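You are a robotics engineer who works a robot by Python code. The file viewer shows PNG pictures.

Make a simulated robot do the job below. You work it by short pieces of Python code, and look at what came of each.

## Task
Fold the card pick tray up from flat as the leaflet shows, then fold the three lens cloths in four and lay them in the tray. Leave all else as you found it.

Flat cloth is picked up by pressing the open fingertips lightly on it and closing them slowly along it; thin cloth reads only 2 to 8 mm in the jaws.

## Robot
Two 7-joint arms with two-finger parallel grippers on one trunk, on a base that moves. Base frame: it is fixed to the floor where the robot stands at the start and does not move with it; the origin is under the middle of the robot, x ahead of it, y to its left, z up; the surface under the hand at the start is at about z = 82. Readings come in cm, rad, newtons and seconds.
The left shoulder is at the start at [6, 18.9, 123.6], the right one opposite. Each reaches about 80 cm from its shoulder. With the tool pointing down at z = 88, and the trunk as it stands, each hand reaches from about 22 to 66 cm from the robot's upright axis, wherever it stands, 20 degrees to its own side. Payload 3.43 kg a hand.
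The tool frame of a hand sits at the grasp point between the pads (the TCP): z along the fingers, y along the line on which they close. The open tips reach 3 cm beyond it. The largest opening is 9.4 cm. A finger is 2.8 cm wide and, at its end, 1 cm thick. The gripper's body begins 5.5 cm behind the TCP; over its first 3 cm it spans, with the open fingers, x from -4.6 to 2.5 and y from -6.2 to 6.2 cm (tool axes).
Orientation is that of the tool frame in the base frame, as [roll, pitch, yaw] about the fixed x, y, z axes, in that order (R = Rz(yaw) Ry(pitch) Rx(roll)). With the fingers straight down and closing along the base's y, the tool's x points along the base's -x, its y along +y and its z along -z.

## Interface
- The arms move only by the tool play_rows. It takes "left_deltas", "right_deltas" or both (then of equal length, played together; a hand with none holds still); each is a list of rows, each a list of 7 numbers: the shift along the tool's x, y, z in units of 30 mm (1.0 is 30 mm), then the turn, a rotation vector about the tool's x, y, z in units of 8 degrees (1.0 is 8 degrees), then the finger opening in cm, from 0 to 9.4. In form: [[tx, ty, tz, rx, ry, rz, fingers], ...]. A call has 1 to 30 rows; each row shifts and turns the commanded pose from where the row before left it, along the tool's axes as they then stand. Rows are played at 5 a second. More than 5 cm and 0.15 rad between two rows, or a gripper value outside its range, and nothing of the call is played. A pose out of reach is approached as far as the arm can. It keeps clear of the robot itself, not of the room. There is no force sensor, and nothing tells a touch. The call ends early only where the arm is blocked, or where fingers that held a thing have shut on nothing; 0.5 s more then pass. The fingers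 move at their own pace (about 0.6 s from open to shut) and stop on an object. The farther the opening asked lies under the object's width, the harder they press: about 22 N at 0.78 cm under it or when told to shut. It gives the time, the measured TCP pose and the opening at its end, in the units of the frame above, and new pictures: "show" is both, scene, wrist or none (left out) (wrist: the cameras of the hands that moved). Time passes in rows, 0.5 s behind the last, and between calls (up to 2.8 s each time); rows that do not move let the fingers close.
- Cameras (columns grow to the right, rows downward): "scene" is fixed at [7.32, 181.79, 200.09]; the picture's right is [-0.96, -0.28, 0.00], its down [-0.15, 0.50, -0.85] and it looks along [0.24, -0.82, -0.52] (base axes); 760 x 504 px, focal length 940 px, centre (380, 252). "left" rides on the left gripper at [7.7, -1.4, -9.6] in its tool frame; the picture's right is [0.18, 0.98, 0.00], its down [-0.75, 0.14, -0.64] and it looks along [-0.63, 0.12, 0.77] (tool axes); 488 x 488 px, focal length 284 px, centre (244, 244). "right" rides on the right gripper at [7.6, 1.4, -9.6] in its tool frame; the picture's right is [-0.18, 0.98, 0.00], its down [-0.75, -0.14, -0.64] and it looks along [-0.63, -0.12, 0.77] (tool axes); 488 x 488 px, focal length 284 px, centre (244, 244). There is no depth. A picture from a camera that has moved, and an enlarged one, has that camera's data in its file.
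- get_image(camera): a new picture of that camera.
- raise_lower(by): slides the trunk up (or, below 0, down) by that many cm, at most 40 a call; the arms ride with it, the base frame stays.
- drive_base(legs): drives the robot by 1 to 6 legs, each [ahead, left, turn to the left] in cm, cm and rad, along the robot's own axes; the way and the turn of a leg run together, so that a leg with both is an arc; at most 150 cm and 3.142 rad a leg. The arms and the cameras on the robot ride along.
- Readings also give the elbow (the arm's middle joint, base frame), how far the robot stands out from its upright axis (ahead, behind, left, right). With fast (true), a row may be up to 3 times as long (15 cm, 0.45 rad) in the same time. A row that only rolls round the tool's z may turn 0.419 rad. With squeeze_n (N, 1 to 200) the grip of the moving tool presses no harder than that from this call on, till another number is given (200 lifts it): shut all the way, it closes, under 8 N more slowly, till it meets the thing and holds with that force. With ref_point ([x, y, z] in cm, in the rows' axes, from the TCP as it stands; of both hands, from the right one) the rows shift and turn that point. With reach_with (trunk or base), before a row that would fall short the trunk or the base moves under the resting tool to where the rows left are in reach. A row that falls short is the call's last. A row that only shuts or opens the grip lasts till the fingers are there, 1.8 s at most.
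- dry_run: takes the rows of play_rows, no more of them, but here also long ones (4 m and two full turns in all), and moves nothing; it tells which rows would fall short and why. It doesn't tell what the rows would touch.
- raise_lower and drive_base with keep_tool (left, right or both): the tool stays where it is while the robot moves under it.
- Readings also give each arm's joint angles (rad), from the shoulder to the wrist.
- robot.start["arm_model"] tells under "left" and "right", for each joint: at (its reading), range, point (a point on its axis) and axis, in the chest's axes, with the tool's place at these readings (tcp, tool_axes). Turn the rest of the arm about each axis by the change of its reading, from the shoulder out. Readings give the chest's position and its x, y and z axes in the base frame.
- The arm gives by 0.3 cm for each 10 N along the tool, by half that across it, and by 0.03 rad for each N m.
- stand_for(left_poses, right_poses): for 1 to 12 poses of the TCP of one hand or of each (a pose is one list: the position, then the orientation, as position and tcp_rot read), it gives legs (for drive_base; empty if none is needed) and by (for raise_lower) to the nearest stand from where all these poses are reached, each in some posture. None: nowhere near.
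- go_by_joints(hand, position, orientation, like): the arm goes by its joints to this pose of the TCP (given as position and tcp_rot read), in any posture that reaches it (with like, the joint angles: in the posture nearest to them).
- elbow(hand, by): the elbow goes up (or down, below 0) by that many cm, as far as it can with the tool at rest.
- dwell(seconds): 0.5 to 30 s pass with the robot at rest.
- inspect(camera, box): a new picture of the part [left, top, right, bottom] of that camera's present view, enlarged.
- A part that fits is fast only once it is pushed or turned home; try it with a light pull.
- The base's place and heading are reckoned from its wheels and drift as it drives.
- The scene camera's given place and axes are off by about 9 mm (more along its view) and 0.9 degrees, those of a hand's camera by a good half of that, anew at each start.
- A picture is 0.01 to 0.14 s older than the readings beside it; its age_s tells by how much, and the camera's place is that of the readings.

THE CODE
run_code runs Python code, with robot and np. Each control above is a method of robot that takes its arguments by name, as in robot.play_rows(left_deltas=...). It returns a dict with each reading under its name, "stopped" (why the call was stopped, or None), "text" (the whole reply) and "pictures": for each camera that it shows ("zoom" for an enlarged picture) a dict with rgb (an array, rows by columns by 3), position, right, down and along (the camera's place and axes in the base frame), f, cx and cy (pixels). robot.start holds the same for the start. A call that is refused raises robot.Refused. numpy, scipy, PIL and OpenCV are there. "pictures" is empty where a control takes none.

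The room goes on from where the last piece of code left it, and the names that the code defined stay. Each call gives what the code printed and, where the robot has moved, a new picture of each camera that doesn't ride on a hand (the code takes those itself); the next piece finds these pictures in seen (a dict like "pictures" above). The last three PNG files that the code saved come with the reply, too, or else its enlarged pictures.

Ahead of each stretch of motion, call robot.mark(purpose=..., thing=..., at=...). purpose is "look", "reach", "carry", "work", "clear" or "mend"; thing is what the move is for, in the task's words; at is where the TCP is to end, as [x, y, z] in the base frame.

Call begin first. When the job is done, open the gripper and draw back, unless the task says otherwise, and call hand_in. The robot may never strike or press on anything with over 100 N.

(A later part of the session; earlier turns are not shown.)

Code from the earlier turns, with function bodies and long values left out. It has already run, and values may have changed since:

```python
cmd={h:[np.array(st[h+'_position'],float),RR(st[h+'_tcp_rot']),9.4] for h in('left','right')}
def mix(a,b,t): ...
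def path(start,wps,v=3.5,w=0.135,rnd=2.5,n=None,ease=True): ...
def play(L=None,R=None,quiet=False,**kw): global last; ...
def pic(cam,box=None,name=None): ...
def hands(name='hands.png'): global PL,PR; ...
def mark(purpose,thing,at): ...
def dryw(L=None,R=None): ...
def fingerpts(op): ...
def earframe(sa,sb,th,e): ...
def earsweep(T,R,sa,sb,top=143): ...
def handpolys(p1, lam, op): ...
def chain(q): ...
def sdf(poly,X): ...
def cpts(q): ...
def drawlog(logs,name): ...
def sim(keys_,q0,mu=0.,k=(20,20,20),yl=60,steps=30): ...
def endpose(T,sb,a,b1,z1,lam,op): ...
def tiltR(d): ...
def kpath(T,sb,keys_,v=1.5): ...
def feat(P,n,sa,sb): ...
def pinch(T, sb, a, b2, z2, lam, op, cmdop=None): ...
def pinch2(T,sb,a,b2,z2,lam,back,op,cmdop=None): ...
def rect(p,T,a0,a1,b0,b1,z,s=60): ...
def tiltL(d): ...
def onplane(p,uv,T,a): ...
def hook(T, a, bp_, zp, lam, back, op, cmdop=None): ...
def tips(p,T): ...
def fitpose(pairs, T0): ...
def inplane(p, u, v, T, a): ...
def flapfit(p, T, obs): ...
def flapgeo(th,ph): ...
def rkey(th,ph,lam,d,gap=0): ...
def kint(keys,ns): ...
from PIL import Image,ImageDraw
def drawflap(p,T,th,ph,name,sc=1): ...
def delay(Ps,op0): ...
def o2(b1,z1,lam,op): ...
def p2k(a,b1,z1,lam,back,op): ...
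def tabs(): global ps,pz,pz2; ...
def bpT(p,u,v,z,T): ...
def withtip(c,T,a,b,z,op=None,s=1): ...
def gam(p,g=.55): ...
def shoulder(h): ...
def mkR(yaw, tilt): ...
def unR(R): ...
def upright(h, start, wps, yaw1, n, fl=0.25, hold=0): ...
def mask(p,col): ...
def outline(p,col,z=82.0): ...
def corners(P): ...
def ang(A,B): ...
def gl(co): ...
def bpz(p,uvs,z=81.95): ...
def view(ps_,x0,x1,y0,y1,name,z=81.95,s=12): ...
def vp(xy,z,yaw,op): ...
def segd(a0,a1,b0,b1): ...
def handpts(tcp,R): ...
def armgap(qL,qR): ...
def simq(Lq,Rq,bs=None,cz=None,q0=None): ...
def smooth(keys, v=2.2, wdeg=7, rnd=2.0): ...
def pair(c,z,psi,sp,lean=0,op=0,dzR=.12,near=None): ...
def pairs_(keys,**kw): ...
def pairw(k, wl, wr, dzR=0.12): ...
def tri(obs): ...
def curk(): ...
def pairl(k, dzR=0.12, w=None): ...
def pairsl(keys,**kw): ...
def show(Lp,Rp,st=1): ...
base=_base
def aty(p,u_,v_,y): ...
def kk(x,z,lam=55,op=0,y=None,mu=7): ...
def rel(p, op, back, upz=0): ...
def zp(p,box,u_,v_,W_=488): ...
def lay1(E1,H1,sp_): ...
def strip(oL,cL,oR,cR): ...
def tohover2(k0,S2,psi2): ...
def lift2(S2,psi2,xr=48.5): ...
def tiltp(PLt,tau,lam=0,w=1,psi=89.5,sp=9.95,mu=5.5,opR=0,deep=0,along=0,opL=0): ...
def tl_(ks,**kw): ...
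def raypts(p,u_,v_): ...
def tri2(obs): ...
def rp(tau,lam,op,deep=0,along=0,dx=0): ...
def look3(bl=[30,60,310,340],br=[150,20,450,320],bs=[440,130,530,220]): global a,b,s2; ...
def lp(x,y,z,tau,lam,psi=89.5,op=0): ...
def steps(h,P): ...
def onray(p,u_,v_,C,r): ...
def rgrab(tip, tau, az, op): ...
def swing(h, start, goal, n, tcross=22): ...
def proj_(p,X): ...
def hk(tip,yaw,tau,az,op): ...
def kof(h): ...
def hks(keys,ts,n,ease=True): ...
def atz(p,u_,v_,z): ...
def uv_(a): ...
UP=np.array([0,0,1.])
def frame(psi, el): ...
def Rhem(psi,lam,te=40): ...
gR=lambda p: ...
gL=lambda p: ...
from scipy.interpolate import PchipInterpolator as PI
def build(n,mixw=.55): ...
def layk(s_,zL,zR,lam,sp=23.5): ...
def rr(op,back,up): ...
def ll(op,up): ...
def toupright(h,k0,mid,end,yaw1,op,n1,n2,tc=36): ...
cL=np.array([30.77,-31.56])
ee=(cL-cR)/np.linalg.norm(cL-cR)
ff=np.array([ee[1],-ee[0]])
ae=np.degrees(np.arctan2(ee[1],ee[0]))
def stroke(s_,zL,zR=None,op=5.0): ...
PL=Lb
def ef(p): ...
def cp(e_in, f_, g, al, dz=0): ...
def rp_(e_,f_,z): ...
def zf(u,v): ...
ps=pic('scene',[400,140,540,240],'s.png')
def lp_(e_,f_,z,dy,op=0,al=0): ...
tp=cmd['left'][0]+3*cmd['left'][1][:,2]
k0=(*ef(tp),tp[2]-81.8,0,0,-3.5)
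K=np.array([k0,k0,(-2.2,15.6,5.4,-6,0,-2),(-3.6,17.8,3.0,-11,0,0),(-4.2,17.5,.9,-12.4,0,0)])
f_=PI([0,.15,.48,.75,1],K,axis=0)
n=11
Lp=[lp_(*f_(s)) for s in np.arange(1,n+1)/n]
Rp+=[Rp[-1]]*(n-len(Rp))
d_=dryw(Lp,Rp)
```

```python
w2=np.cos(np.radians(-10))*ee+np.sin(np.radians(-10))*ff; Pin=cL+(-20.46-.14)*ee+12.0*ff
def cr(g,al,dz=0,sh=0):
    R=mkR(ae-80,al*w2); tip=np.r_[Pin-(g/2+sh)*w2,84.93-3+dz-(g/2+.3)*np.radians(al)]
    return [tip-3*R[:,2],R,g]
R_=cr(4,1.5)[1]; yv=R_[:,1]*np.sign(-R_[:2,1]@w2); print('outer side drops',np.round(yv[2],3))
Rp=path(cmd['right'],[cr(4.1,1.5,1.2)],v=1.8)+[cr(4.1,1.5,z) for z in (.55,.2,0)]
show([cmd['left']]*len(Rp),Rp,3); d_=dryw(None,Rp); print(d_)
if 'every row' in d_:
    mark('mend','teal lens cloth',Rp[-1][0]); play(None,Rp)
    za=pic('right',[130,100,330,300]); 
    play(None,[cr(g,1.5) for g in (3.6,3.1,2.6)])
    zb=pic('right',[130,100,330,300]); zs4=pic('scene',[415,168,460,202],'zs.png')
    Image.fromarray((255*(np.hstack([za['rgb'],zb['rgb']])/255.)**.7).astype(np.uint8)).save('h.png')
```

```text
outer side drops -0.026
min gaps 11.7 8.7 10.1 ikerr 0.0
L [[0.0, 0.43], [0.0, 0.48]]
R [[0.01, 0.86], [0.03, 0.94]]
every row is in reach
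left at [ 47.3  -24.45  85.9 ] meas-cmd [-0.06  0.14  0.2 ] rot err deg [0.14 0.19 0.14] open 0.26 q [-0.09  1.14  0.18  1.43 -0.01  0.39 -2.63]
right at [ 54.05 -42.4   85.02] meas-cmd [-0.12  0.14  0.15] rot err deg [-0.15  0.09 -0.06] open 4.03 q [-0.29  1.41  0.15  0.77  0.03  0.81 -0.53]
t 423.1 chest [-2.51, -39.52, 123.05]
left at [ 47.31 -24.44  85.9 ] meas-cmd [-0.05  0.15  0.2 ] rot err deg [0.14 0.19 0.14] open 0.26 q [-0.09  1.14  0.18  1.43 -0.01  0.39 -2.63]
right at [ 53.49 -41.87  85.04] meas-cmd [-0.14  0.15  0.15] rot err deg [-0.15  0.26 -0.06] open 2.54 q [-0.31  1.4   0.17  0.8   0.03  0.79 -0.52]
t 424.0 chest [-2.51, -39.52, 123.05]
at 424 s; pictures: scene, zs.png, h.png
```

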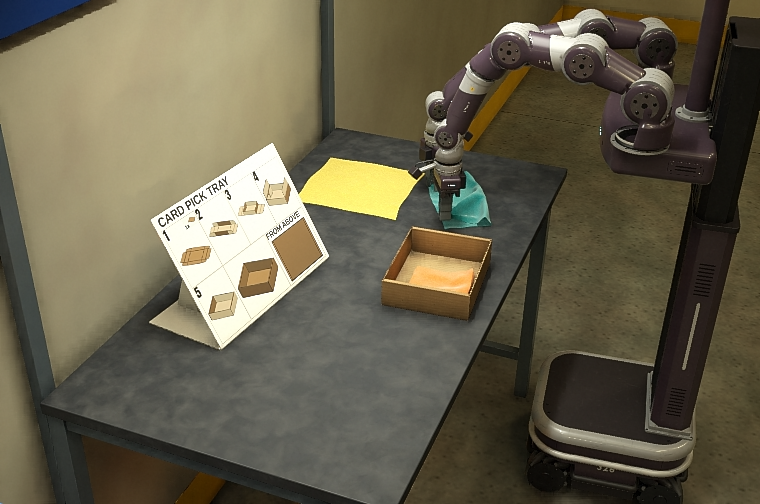

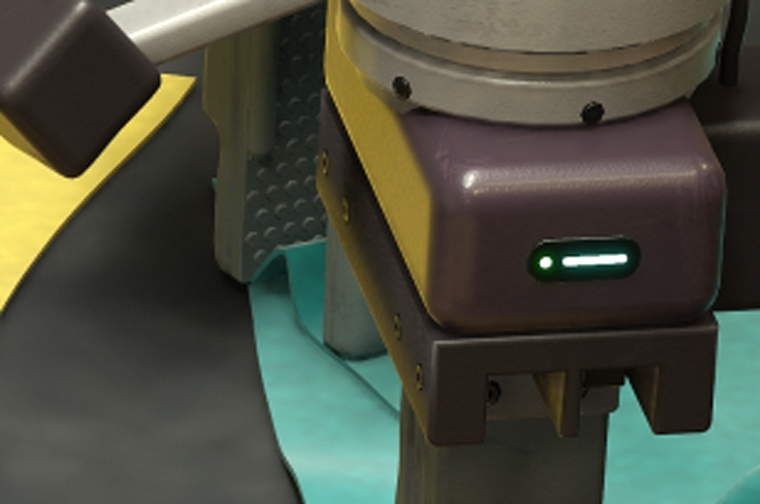

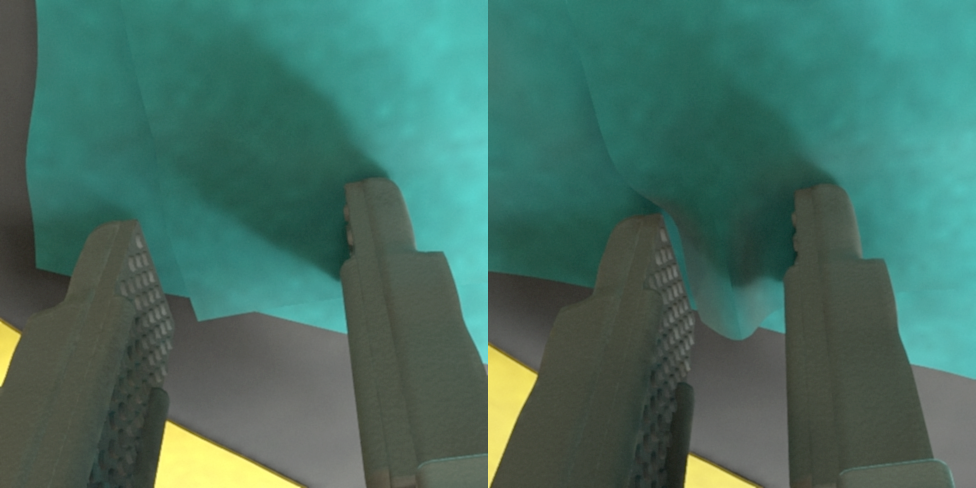

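```python
Rp=[cr(2.0,1.0,.03),cr(1.4,.5,.05)]; p_=cr(.5,0,.1,.2); Rp+=[[p_[0],p_[1],0]]*2
Rp+=[[p_[0]+UP*z,p_[1],0] for z in (.5,1.4,2.6)]
Lp=[list(cmd['left'])]*4+[[cmd['left'][0]+UP*z,cmd['left'][1],0] for z in (.3,1.0,2.0)]
mark('mend','teal lens cloth',Rp[-1][0]); play(Lp,Rp); hands('h.png'); zs4=pic('scene',[405,155,520,235],'zs.png')
```

```text
left at [ 47.3  -24.4   87.92] meas-cmd [-0.06  0.19  0.22] rot err deg [0.14 0.19 0.14] open 0.26 q [-0.09  1.09  0.18  1.47 -0.01  0.41 -2.63]
right at [ 52.77 -41.24  87.82] meas-cmd [-0.19  0.14  0.19] rot err deg [-0.19  0.05 -0.06] open 0.26 q [-0.33  1.26  0.22  0.91 -0.01  0.75 -0.47]
t 425.9 chest [-2.53, -39.52, 123.05]
at 426 s; pictures: scene, h.png, zs.png
```

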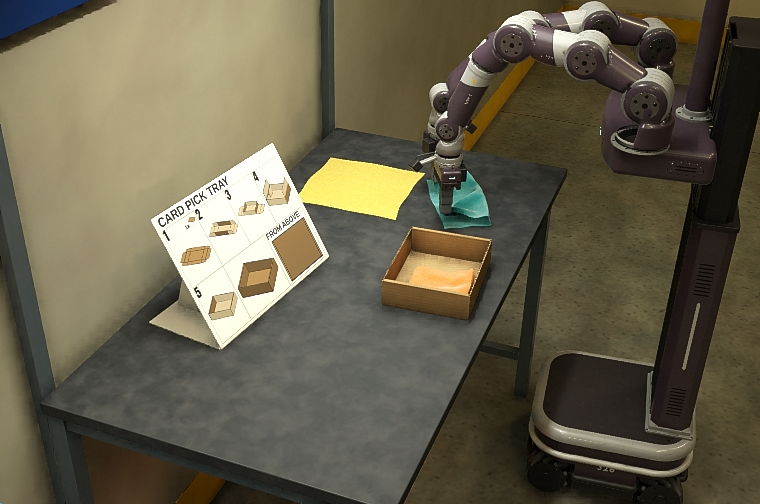

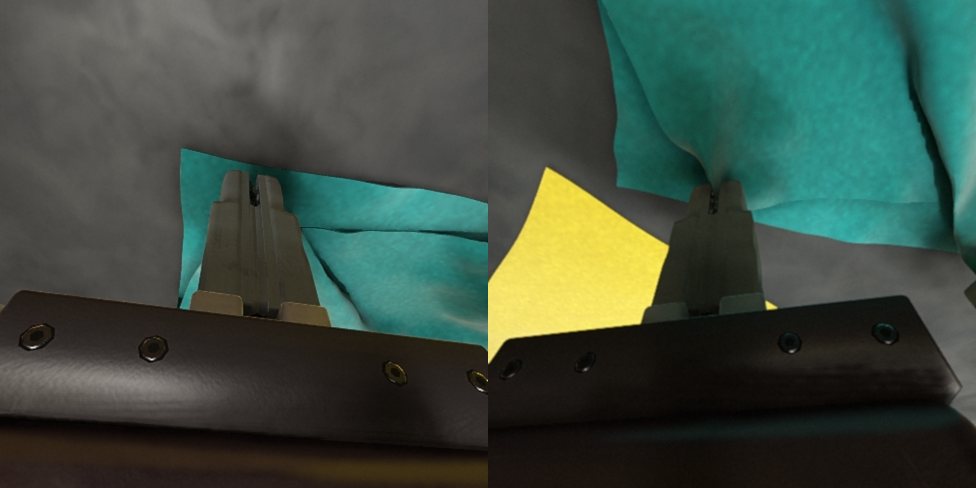

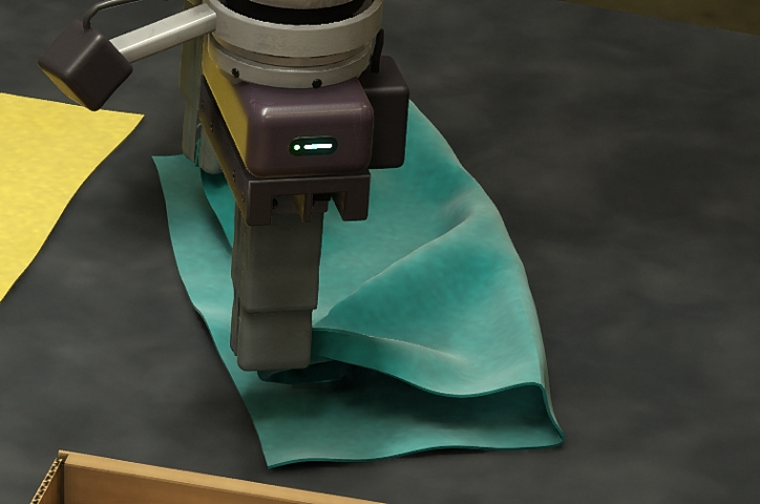

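```python
def rq_(e_,f_,z,dy,op=0): return vp(cL+e_*ee+f_*ff,84.95+z,ae-90+dy,op)
tl=cmd['left'][0]; tr=cmd['right'][0]; un=np.array([.971,.240]); nn=np.array([-.240,.971])
TL_,TR_=np.array([-3.95,17.66]),np.array([-23.68,12.41])
KL=np.array([(*ef(tl),tl[2]-84.8,-12.4),(*(TL_-3*nn),8,-13.9),(*(TL_-.6*nn),4,-13.9),(*(TL_+.2*nn),1.5,-13.9),(*TL_,.7,-13.9)])
KR=np.array([(*ef(tr),tr[2]-84.95,10),(*(TR_-3*nn),8,-12),(*(TR_-.6*nn),4,-13.9),(*(TR_+.2*nn),1.5,-13.9),(*TR_,.7,-13.9)])
ts=[0,.42,.7,.88,1]; n=12; ss=np.arange(1,n+1)/n
Lp=[lp_(*k) for k in PI(ts,KL,axis=0)(ss)]; Rp=[rq_(*k) for k in PI(ts,KR,axis=0)(ss)]
print(steps('right',Rp)); show(Lp,Rp,3); d_=dryw(Lp,Rp); print(d_)
if 'every row' in d_:
    mark('mend','teal lens cloth',Lp[-1][0]); play(Lp,Rp); hands('h.png'); zs4=pic('scene',[405,155,520,235],'zs.png')
```

```text
(0.111, np.float64(2.39))
min gaps 11.5 8.6 10.0 ikerr 0.0
L [[0.0, 0.43], [0.0, 0.47], [0.0, 0.49], [0.0, 0.51]]
R [[0.0, 0.78], [0.0, 0.82], [0.0, 0.88], [0.0, 0.94]]
every row is in reach
left at [ 47.23 -24.13  85.66] meas-cmd [-0.11  0.17  0.16] rot err deg [0.08 0.03 0.03] open 0.26 q [-0.08  1.14  0.2   1.42 -0.    0.38 -2.67]
right at [ 54.57 -43.16  85.84] meas-cmd [-0.21  0.15  0.19] rot err deg [-0.08 -0.03  0.01] open 0.26 q [-0.29  1.38  0.18  0.79 -0.    0.79 -0.1 ]
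t 428.7 chest [-2.5, -39.53, 123.05]
at 429 s; pictures: scene, h.png, zs.png
```

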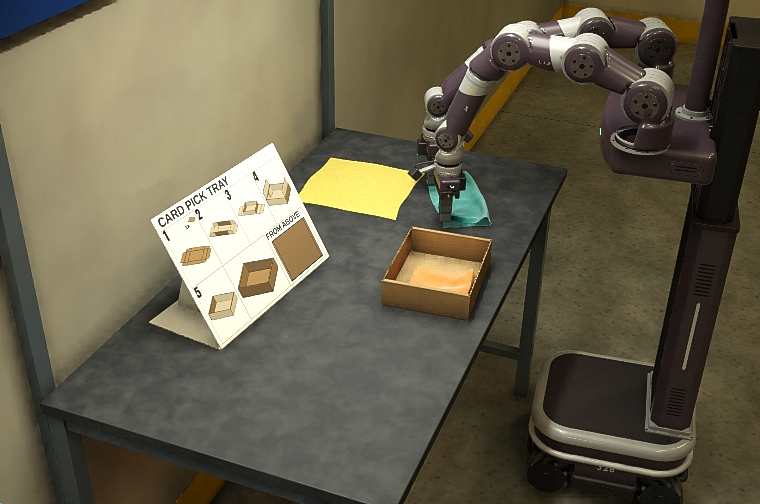

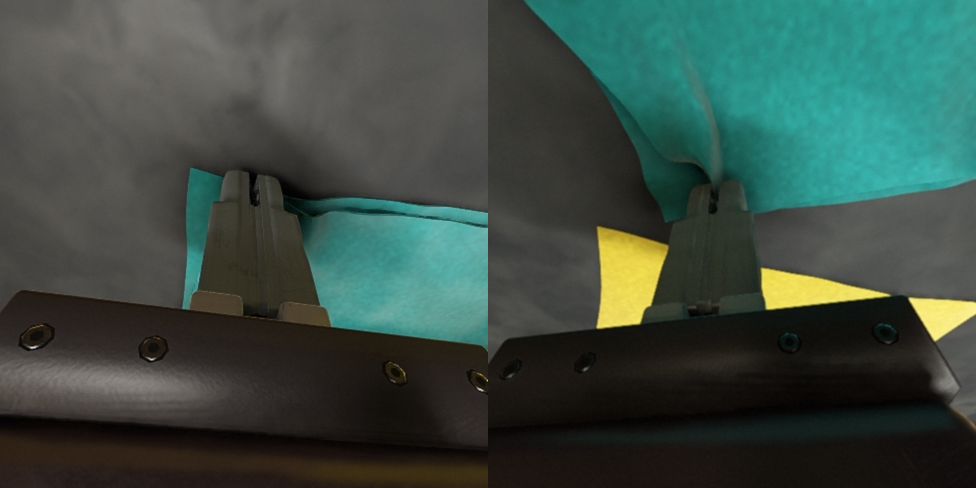

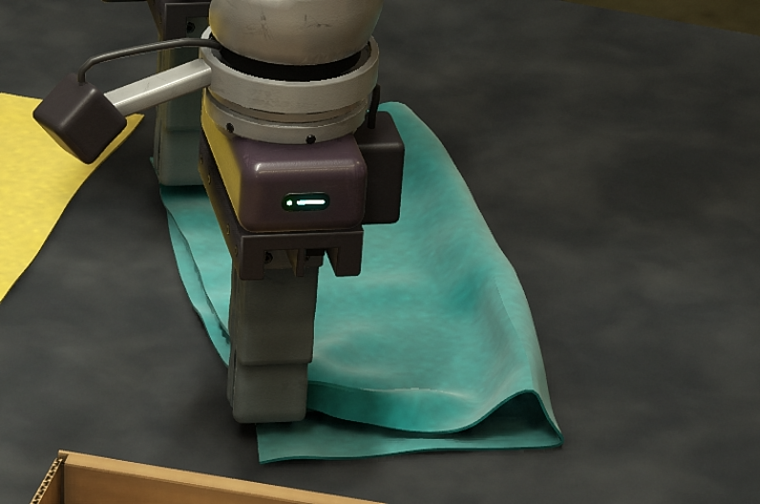

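```python
seq=[(1.6,.7),(2.9,.7),(4.2,.75),(4.3,1.5),(4.3,3),(4.3,5)]
Lp=[lp_(*(TL_+un*(o-.3)/2),z,-13.9,o) for o,z in seq]; Rp=[rq_(*(TR_-un*(o-.3)/2),z,-13.9,o) for o,z in seq]
d_=dryw(Lp,Rp); print(d_)
if 'every row' in d_:
    mark('clear','teal lens cloth',Lp[-1][0]); play(Lp,Rp); hands('h.png'); zs4=pic('scene',[405,155,520,235],'zs.png')
    view([PL,PR,zs4],30,62,-56,-16,'v.png',z=82.2,s=11)
```

```text
every row is in reach
left at [ 46.45 -22.31  89.96] meas-cmd [-0.13  0.14  0.16] rot err deg [-0.01  0.12  0.03] open 4.18 q [-0.04  0.99  0.21  1.53  0.    0.4  -2.71]
right at [ 55.38 -45.07  90.1 ] meas-cmd [-0.17  0.09  0.15] rot err deg [-0.11  0.02  0.01] open 4.22 q [-0.25  1.26  0.18  0.87 -0.    0.83 -0.14]
t 430.4 chest [-2.56, -39.53, 123.04]
at 430 s; pictures: scene, h.png, zs.png, v.png
```

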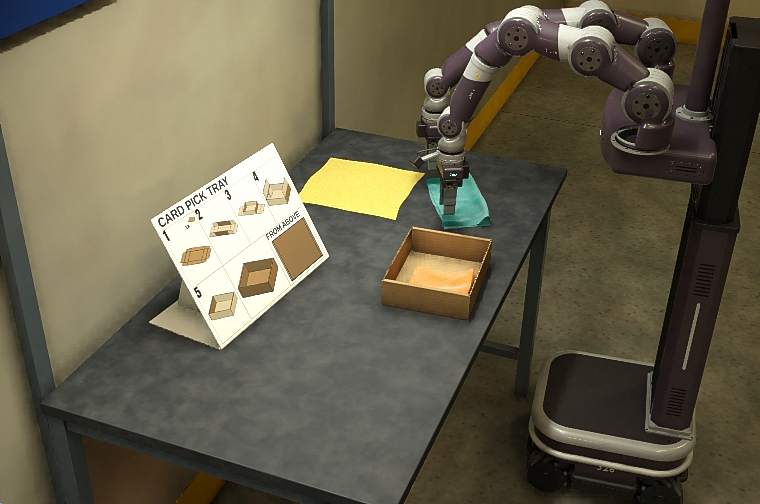

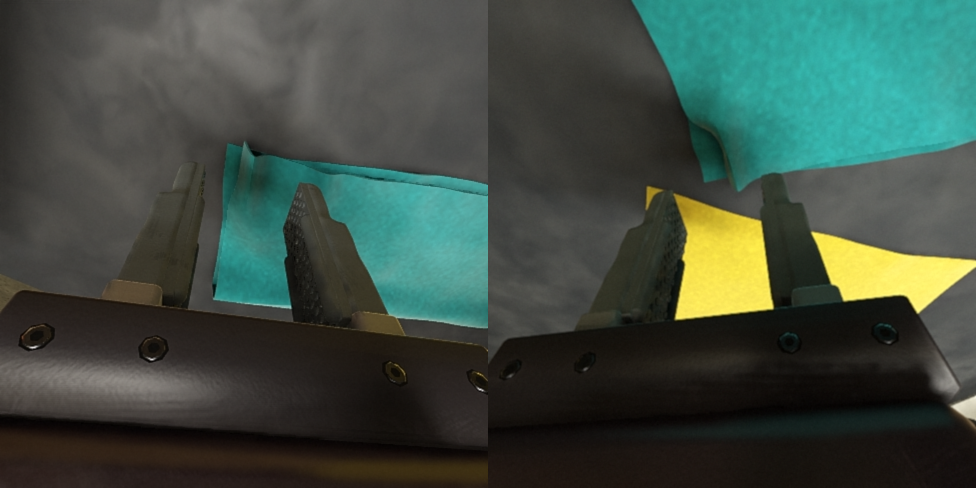

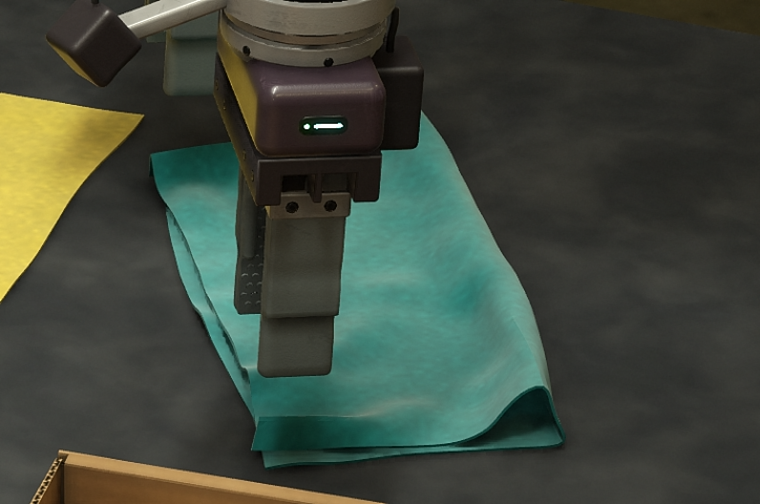

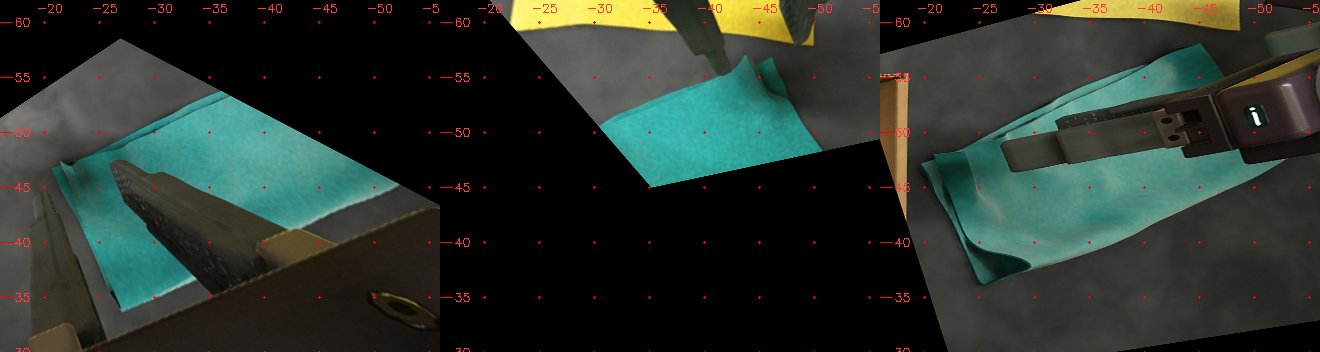

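```python
oL=bpz(PL,[(228,143)],82.0)[0]; oR=bpz(PR,[(216,182)],82.0)[0]; om=(oL+oR)/2; d_=(oL-oR)/np.linalg.norm(oL-oR); a_=np.degrees(np.arctan2(d_[1],d_[0])); n_=np.array([d_[1],-d_[0]])
print(np.round([oL,oR,om],2).tolist(),np.linalg.norm(oL-oR),a_)
dn=lambda p:np.round([(p-om)@d_,(p-om)@n_],2).tolist()
print('low edge L',[dn(p) for p in bpz(PL,[(340,165),(400,171),(450,178),(485,183)],82.0)])
print('top edge L',[dn(p) for p in bpz(PL,[(340,171),(400,183),(450,190),(485,195)],82.3)])
print('R edges',[dn(p) for p in bpz(PR,[(330,169),(380,165),(430,156),(485,143)],82.1)])
for z in (82.4,83.0,83.6): print('closed',z,[dn(p) for p in bpz(PL,[(214,299),(280,306),(420,319),(485,327)],z)])
print('scene closed',[dn(p) for p in bpz(zs4,[(562,443),(520,280),(470,190),(425,115)],82.6)],'open',[dn(p) for p in bpz(zs4,[(265,466),(195,305),(152,155)],82.0)])
zl=pic('left',[288,130,488,330],'zl.png')
```

```text
[[46.63, -20.77], [56.89, -46.17], [51.76, -33.47]] 27.397468631003335 111.99404968400646
low edge L [[6.59, 0.06], [2.7, 0.45], [-0.71, 0.67], [-3.17, 0.81]]
top edge L [[6.56, -0.2], [2.45, -0.19], [-1.01, 0.01], [-3.51, 0.15]]
R edges [[-6.09, 0.34], [-2.89, 0.62], [0.16, 0.54], [3.31, 0.26]]
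closed 82.4 [[12.6, -14.11], [6.48, -13.84], [-7.31, -12.96], [-14.38, -12.82]]
closed 83.0 [[12.65, -13.36], [6.75, -13.11], [-6.53, -12.26], [-13.34, -12.12]]
closed 83.6 [[12.7, -12.62], [7.03, -12.37], [-5.76, -11.55], [-12.31, -11.42]]
scene closed [[14.16, -11.24], [0.36, -12.27], [-7.93, -11.72], [-15.22, -11.09]] open [[14.09, 0.77], [0.49, 1.55], [-13.35, 1.37]]
at 430 s; pictures: zl.png
```

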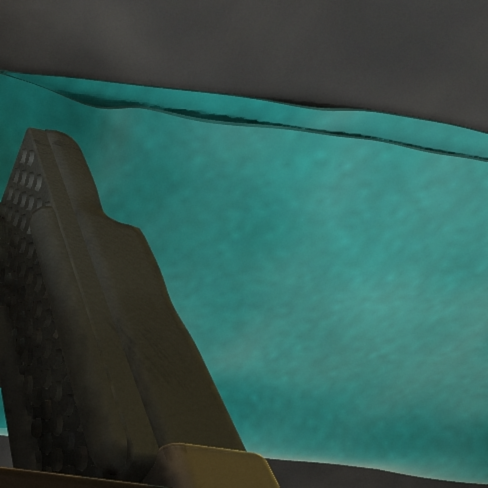

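```python
S2=om-.75*d_-6.85*n_; psi2=22.0; sp2=9.75
A_,B_=pair(S2,3.4,psi2,sp2,6,4.5,dzR=.0,near=1)
m_=(cmd['left'][0]+A_[0])/2+np.r_[n_*1.8,0]; m2=(cmd['right'][0]+B_[0])/2-np.r_[n_*2.5,0]
Lp=path(cmd['left'],[[m_,mix(cmd['left'],A_,.6)[1],4.4],A_],n=9,rnd=4); Rp=path(cmd['right'],[[m2,mix(cmd['right'],B_,.6)[1],4.4],B_],n=9,rnd=4)
L2,R2=pairs_([(*S2,z,psi2,sp2,6,4.5) for z in (2.1,1.0,.4,.05)],near=1,dzR=0); Lp+=L2; Rp+=R2
print(len(Lp),len(Rp)); show(Lp,Rp,2); dd=dryw(Lp,Rp); print(dd)
```

```text
13 13
min gaps 4.3 2.4 4.7 ikerr 0.0
L [[0.01, 0.46], [0.03, 0.62], [0.05, 0.74], [0.07, 0.82], [0.08, 0.89], [0.08, 0.89], [0.08, 0.9]]
R [[0.0, 0.83], [0.01, 0.68], [0.02, 0.52], [0.02, 0.38], [0.0, 0.29], [0.0, 0.26], [0.0, 0.24]]
every row is in reach
at 430 s; pictures: scene
```

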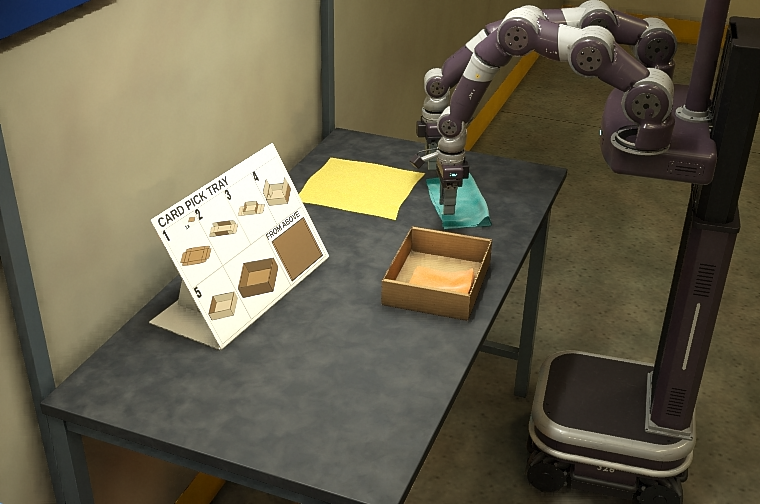

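```python
mark('reach','teal lens cloth',Lp[-1][0]); play(Lp,Rp); hands('h.png'); zs4=pic('scene',[415,165,510,230],'zs.png')
```

```text
left at [ 50.35 -34.65  85.12] meas-cmd [-0.15  0.13  0.27] rot err deg [ 0.04  0.16 -0.12] open 4.48 q [-0.27  1.36  0.07  1.06  0.09  0.73 -2.57]
right at [ 40.7  -38.57  85.11] meas-cmd [-0.19  0.13  0.26] rot err deg [-0.16  0.1   0.11] open 4.53 q [-0.49  0.93  0.56  1.35 -0.02  0.2   0.12]
t 433.4 chest [-2.61, -39.56, 123.09]
at 433 s; pictures: scene, h.png, zs.png
```

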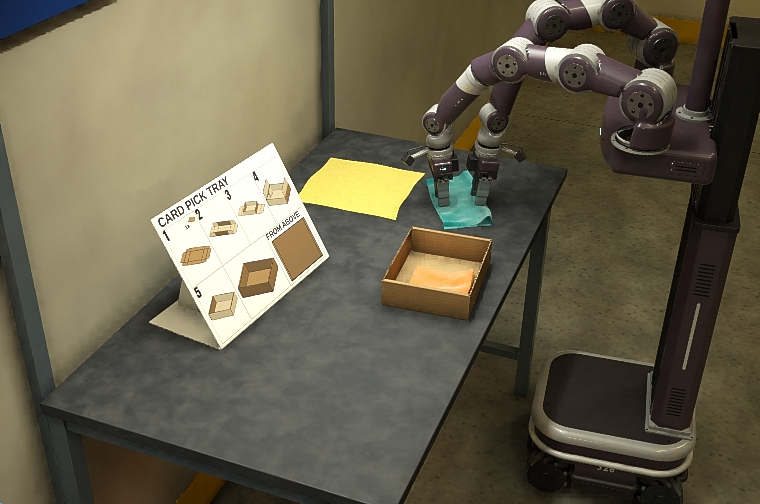

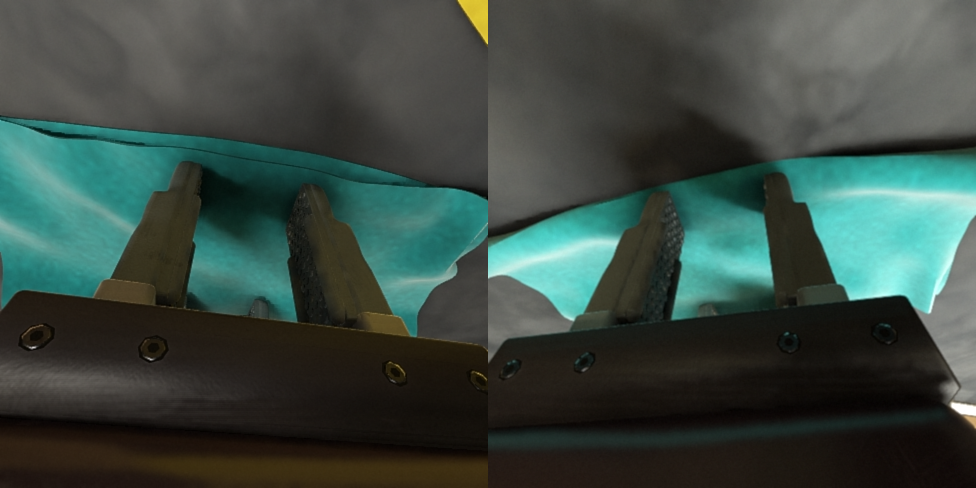

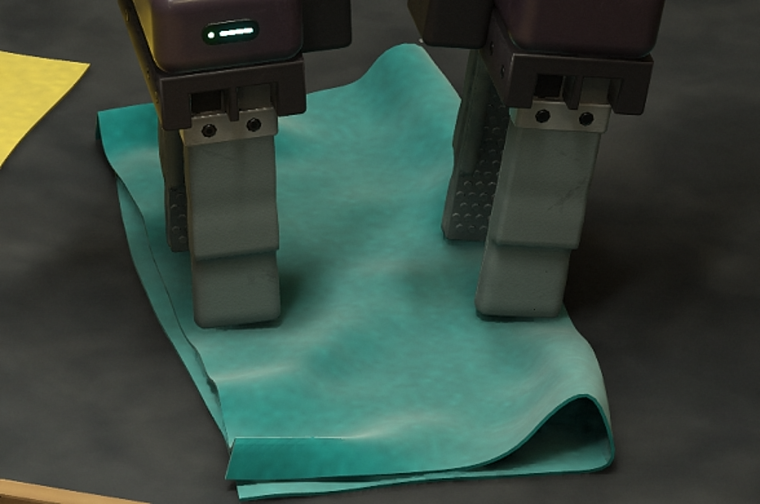

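```python
ops=[4.0,3.45,2.9,2.35,1.8,1.3,0]
Lp,Rp=pairs_([(*S2,.04+.006*i,psi2,sp2,6,o) for i,o in enumerate(ops)],near=1,dzR=0)
mark('work','teal lens cloth',Lp[-1][0]); play(Lp,Rp)
za=pic('left',[180,100,340,260]); zb=pic('right',[150,100,310,260]); zs4=pic('scene',[415,165,510,230],'zs.png')
Image.fromarray((255*(np.hstack([za['rgb'],zb['rgb']])/255.)**.7).astype(np.uint8)).save('h.png')
```

```text
left at [ 50.37 -34.68  85.26] meas-cmd [-0.13  0.1   0.38] rot err deg [-0.14  0.27  0.12] open 0.62 q [-0.27  1.36  0.07  1.06  0.1   0.74 -2.57]
right at [ 40.75 -38.52  85.12] meas-cmd [-0.14  0.18  0.24] rot err deg [-0.22 -0.05 -0.07] open 1.01 q [-0.49  0.93  0.56  1.35 -0.02  0.2   0.13]
t 440.1 chest [-2.62, -39.56, 123.07]
at 440 s; pictures: scene, zs.png, h.png
```

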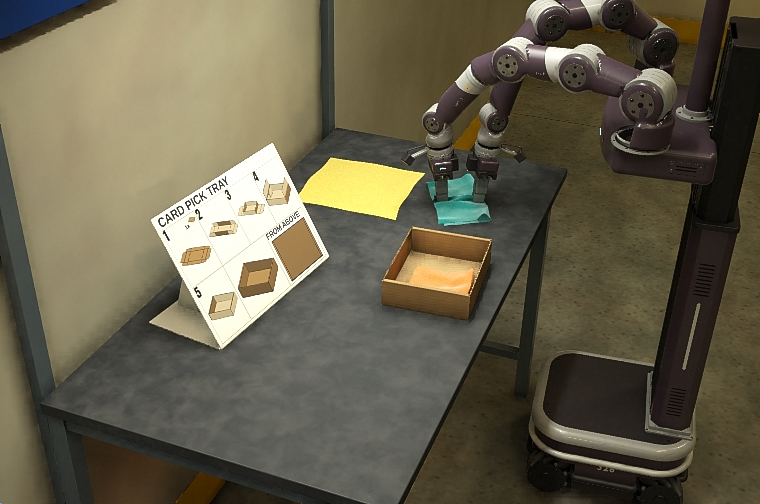

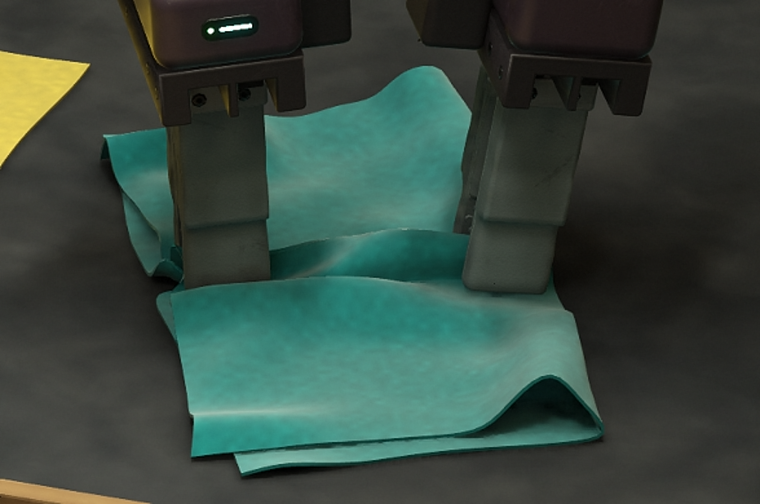

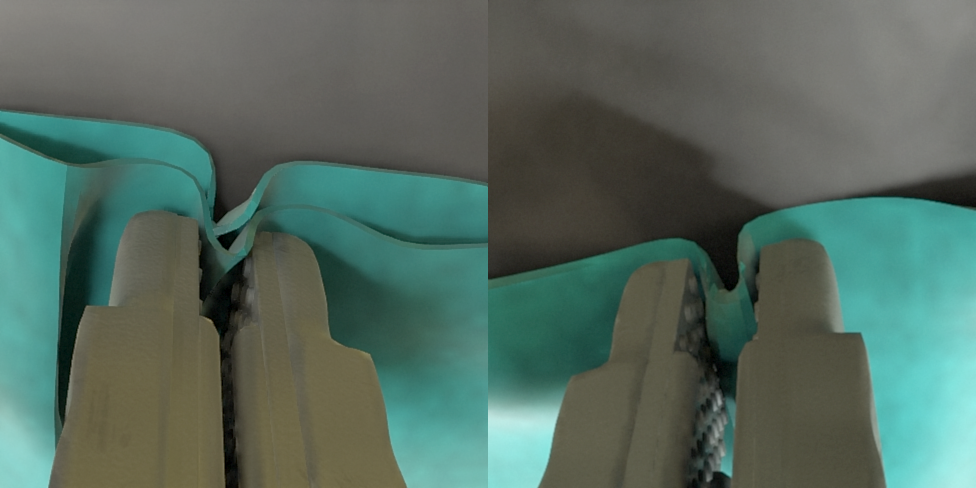

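```python
Lp,Rp=pairs_([(*S2,z,psi2,sp2,6,0) for z in (.35,.7,1.3,2.3,3.6,5,6.5)],near=1,dzR=.05)
mark('work','teal lens cloth',Lp[-1][0]); play(Lp,Rp); hands('h.png'); zs4=pic('scene',[410,155,515,228],'zs.png')
```

```text
left at [ 50.34 -34.67  91.55] meas-cmd [-0.16  0.11  0.25] rot err deg [0.03 0.03 0.11] open 0.29 q [-0.27  1.18  0.08  1.19  0.09  0.77 -2.56]
right at [ 40.71 -38.59  91.56] meas-cmd [-0.18  0.11  0.21] rot err deg [-0.12 -0.01 -0.06] open 0.99 q [-0.49  0.74  0.55  1.48 -0.01  0.27  0.12]
t 442.0 chest [-2.6, -39.56, 123.07]
at 442 s; pictures: scene, h.png, zs.png
```

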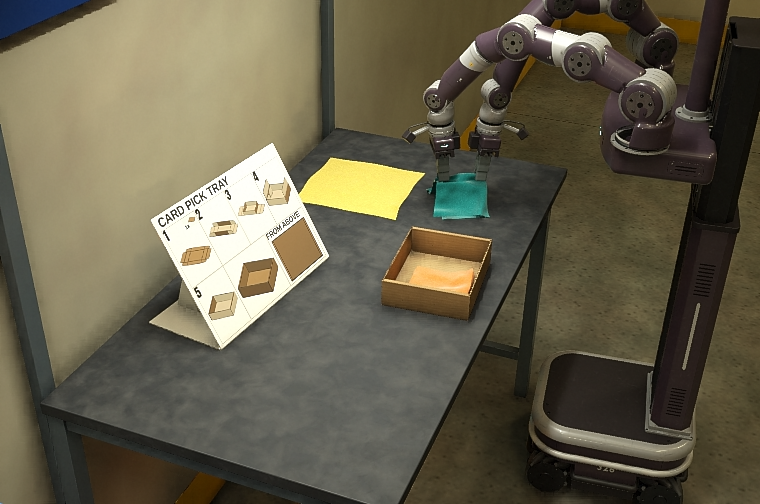

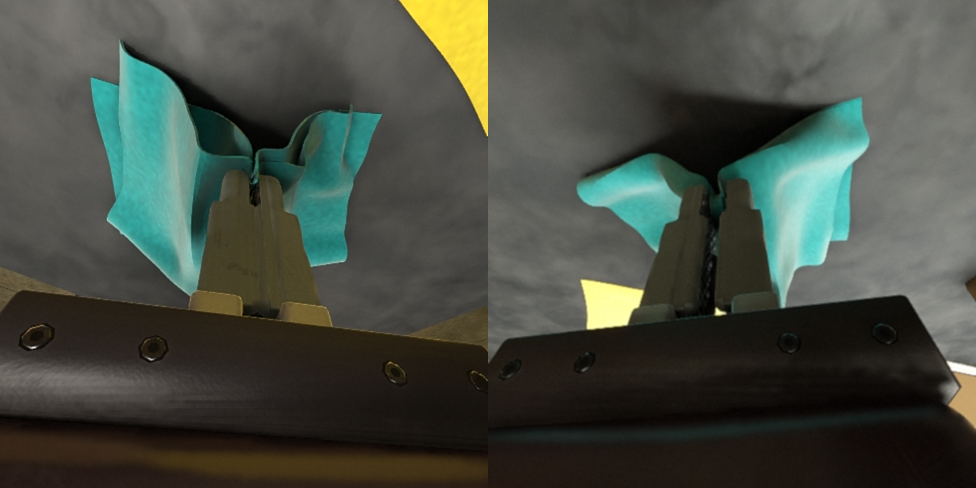

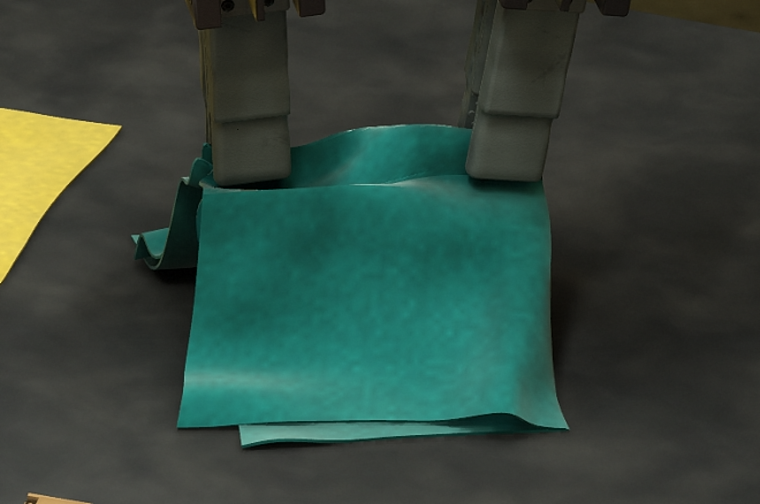

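```python
za=pic('left',[180,90,330,240]); zb=pic('right',[160,120,290,250]); zs4=pic('scene',[420,165,460,200],'zs.png')
Image.fromarray((255*(np.hstack([za['rgb'],zb['rgb']])/255.)**.6).astype(np.uint8)).save('h.png')
```

```text
at 442 s; pictures: zs.png, h.png
```

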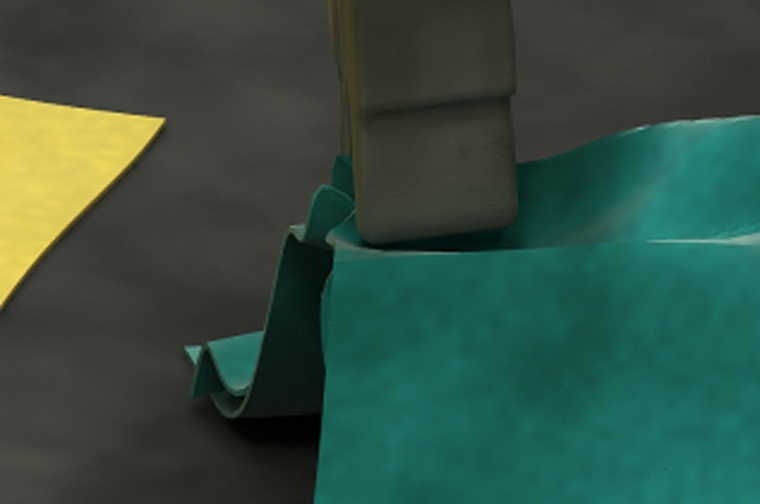

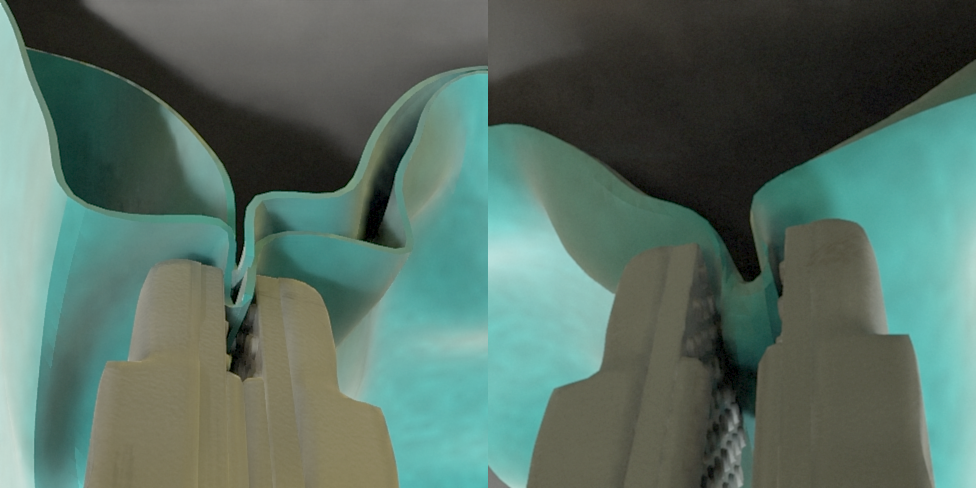

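```python
bx,by,_=base(); C2=np.array([bx+48.5,by])
ks=smooth([(*S2,6.5,psi2,sp2,6,0),(*S2,13.5,psi2,sp2,6,0),(*(S2+(C2-S2)*.25),16.5,38,sp2,6,0),(*C2,20,89.5,9.85,5.8,0)],v=2.0,wdeg=6.5,rnd=1.5)
P_=[pairw(k,1,np.clip((k[3]-psi2)/35,0,1),dzR=.08) for k in ks]; Lp=[p[0] for p in P_]; Rp=[p[1] for p in P_]
print(len(Lp),steps('left',Lp),steps('right',Rp)); show(Lp,Rp,2); dd=dryw(Lp,Rp); print(dd); print(np.round(ks,1)[:,2:4].tolist())
if 'every row' in dd:
    mark('work','teal lens cloth',Lp[-1][0]); play(Lp[:5],Rp[:5]); hands('h.png'); zs4=pic('scene',[405,135,525,220],'zs.png')
```

```text
15 (0.114, np.float64(2.0)) (0.114, np.float64(2.0))
min gaps 5.0 2.6 5.0 ikerr 0.0
L [[0.09, 0.83], [0.08, 0.93], [0.09, 0.94], [0.11, 0.94], [0.12, 0.92], [0.13, 0.87], [0.14, 0.83], [0.14, 0.79]]
R [[0.0, 0.31], [0.0, 0.39], [0.0, 0.46], [0.04, 0.52], [0.1, 0.57], [0.13, 0.64], [0.14, 0.71], [0.14, 0.78]]
every row is in reach
[[7.5, 22.0], [9.5, 22.0], [11.4, 22.0], [13.3, 22.6], [14.7, 28.2], [15.9, 34.7], [16.7, 41.3], [17.1, 47.5], [17.6, 54.0], [18.0, 60.5], [18.5, 67.0], [18.9, 73.5], [19.3, 79.7], [19.8, 86.2], [20.0, 89.5]]
left at [ 50.1  -34.42  99.62] meas-cmd [-0.17  0.14  0.15] rot err deg [-0.27  0.07 -0.16] open 0.29 q [-0.26  0.98  0.07  1.31  0.1   0.86 -2.47]
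right at [ 40.99 -39.38  99.74] meas-cmd [-0.13  0.08  0.19] rot err deg [ 0.02  0.05 -0.1 ] open 0.99 q [-0.47  0.53  0.49  1.59 -0.    0.41 -0.02]
t 443.7 chest [-2.58, -39.58, 123.07]
at 444 s; pictures: scene, h.png, zs.png
```

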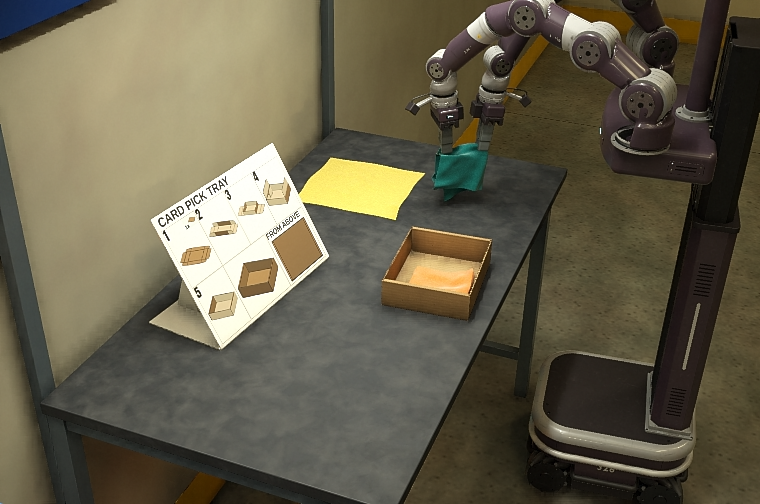

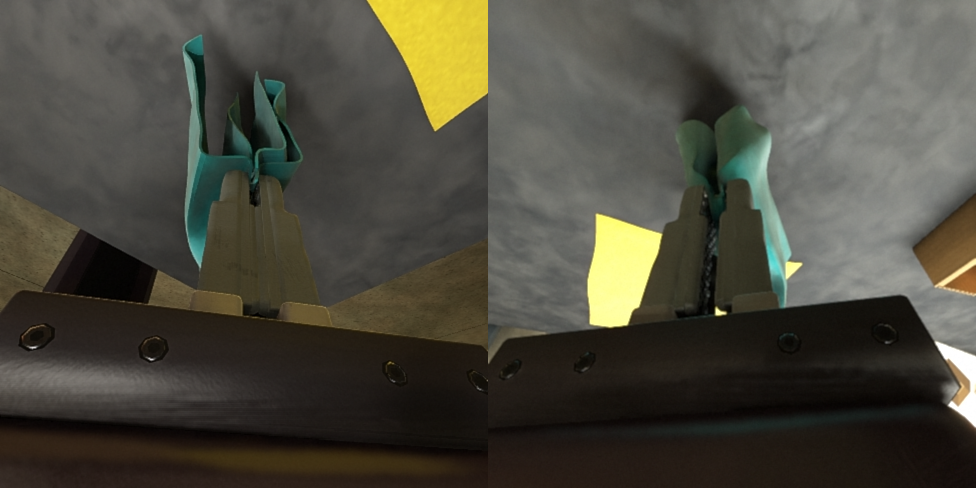

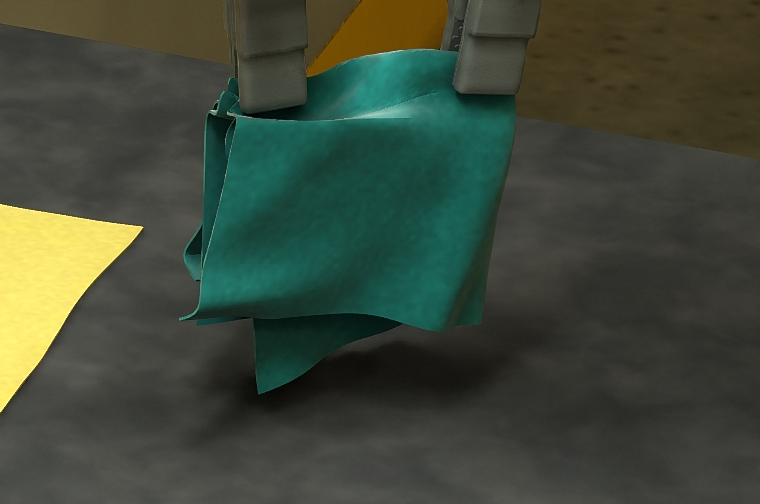

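```python
Lrest,Rrest=Lp[5:],Rp[5:]
K=np.array([(*C2,20,89.5,9.85,5.8,0,0),(bx+50,by,20.8,89.5,9.85,5.8,0,14),(bx+54.5,by,21.8,89.5,9.85,6,0,36),(bx+59,by,22,89.5,9.85,7,0,55)])
ks=kint(K,[2,4,4]); wf=lambda lam:np.interp(lam,[0,12,36,50],[1,0,0,1])
P_=[pairl(k,dzR=.08,w=wf(k[7])) for k in ks]; Lp=Lrest+[p[0] for p in P_]; Rp=Rrest+[p[1] for p in P_]
print(len(Lp),steps('left',Lp),steps('right',Rp)); show(Lp,Rp,1); dd=dryw(Lp,Rp); print(dd)
```

```text
20 (0.128, np.float64(1.28)) (0.127, np.float64(1.48))
min gaps 5.0 2.0 4.0 ikerr 0.0
L [[0.1, 0.9], [0.11, 0.91], [0.12, 0.91], [0.12, 0.9], [0.13, 0.89], [0.13, 0.87], [0.14, 0.85], [0.14, 0.83], [0.14, 0.8], [0.14, 0.79], [0.05, 0.64], [0.0, 0.47], [0.0, 0.33], [0.0, 0.19], [0.01, 0.05], [-0.0, -0.1], [0.14, -0.22], [0.21, -0.34], [0.26, -0.46], [0.23, -0.58]]
R [[0.02, 0.46], [0.04, 0.5], [0.07, 0.53], [0.1, 0.56], [0.12, 0.6], [0.13, 0.63], [0.14, 0.67], [0.14, 0.71], [0.14, 0.75], [0.14, 0.78], [0.04, 0.63], [0.0, 0.46], [0.0, 0.32], [0.0, 0.18], [0.02, 0.04], [-0.01, -0.1], [0.16, -0.23], [0.25, -0.35], [0.31, -0.47], [0.27, -0.58]]
every row is in reach
at 446 s; pictures: scene
```

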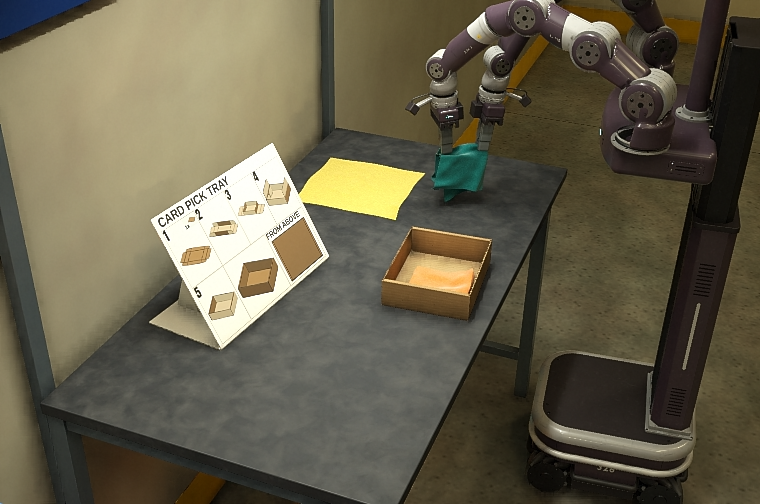

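```python
mark('carry','teal lens cloth',Lp[-1][0]); ok=play(Lp,Rp)
hands('h.png'); zs4=pic('scene',[380,110,520,210],'zs.png'); print(base())
```

```text
left at [ 53.68 -34.31 105.76] meas-cmd [-0.2   0.07  0.23] rot err deg [-0.13 -0.11 -0.27] open 0.27 q [-0.32  0.64  0.31  1.91  0.2  -0.68 -1.55]
right at [ 53.65 -44.83 105.73] meas-cmd [-0.13  0.13  0.12] rot err deg [-0.13  0.21  0.09] open 0.75 q [-0.32  0.42  0.7   1.65  0.27 -0.6  -1.61]
t 450.5 chest [-2.61, -39.61, 123.1]
(-2.72, -39.69, 0.001)
at 451 s; pictures: scene, h.png, zs.png
```

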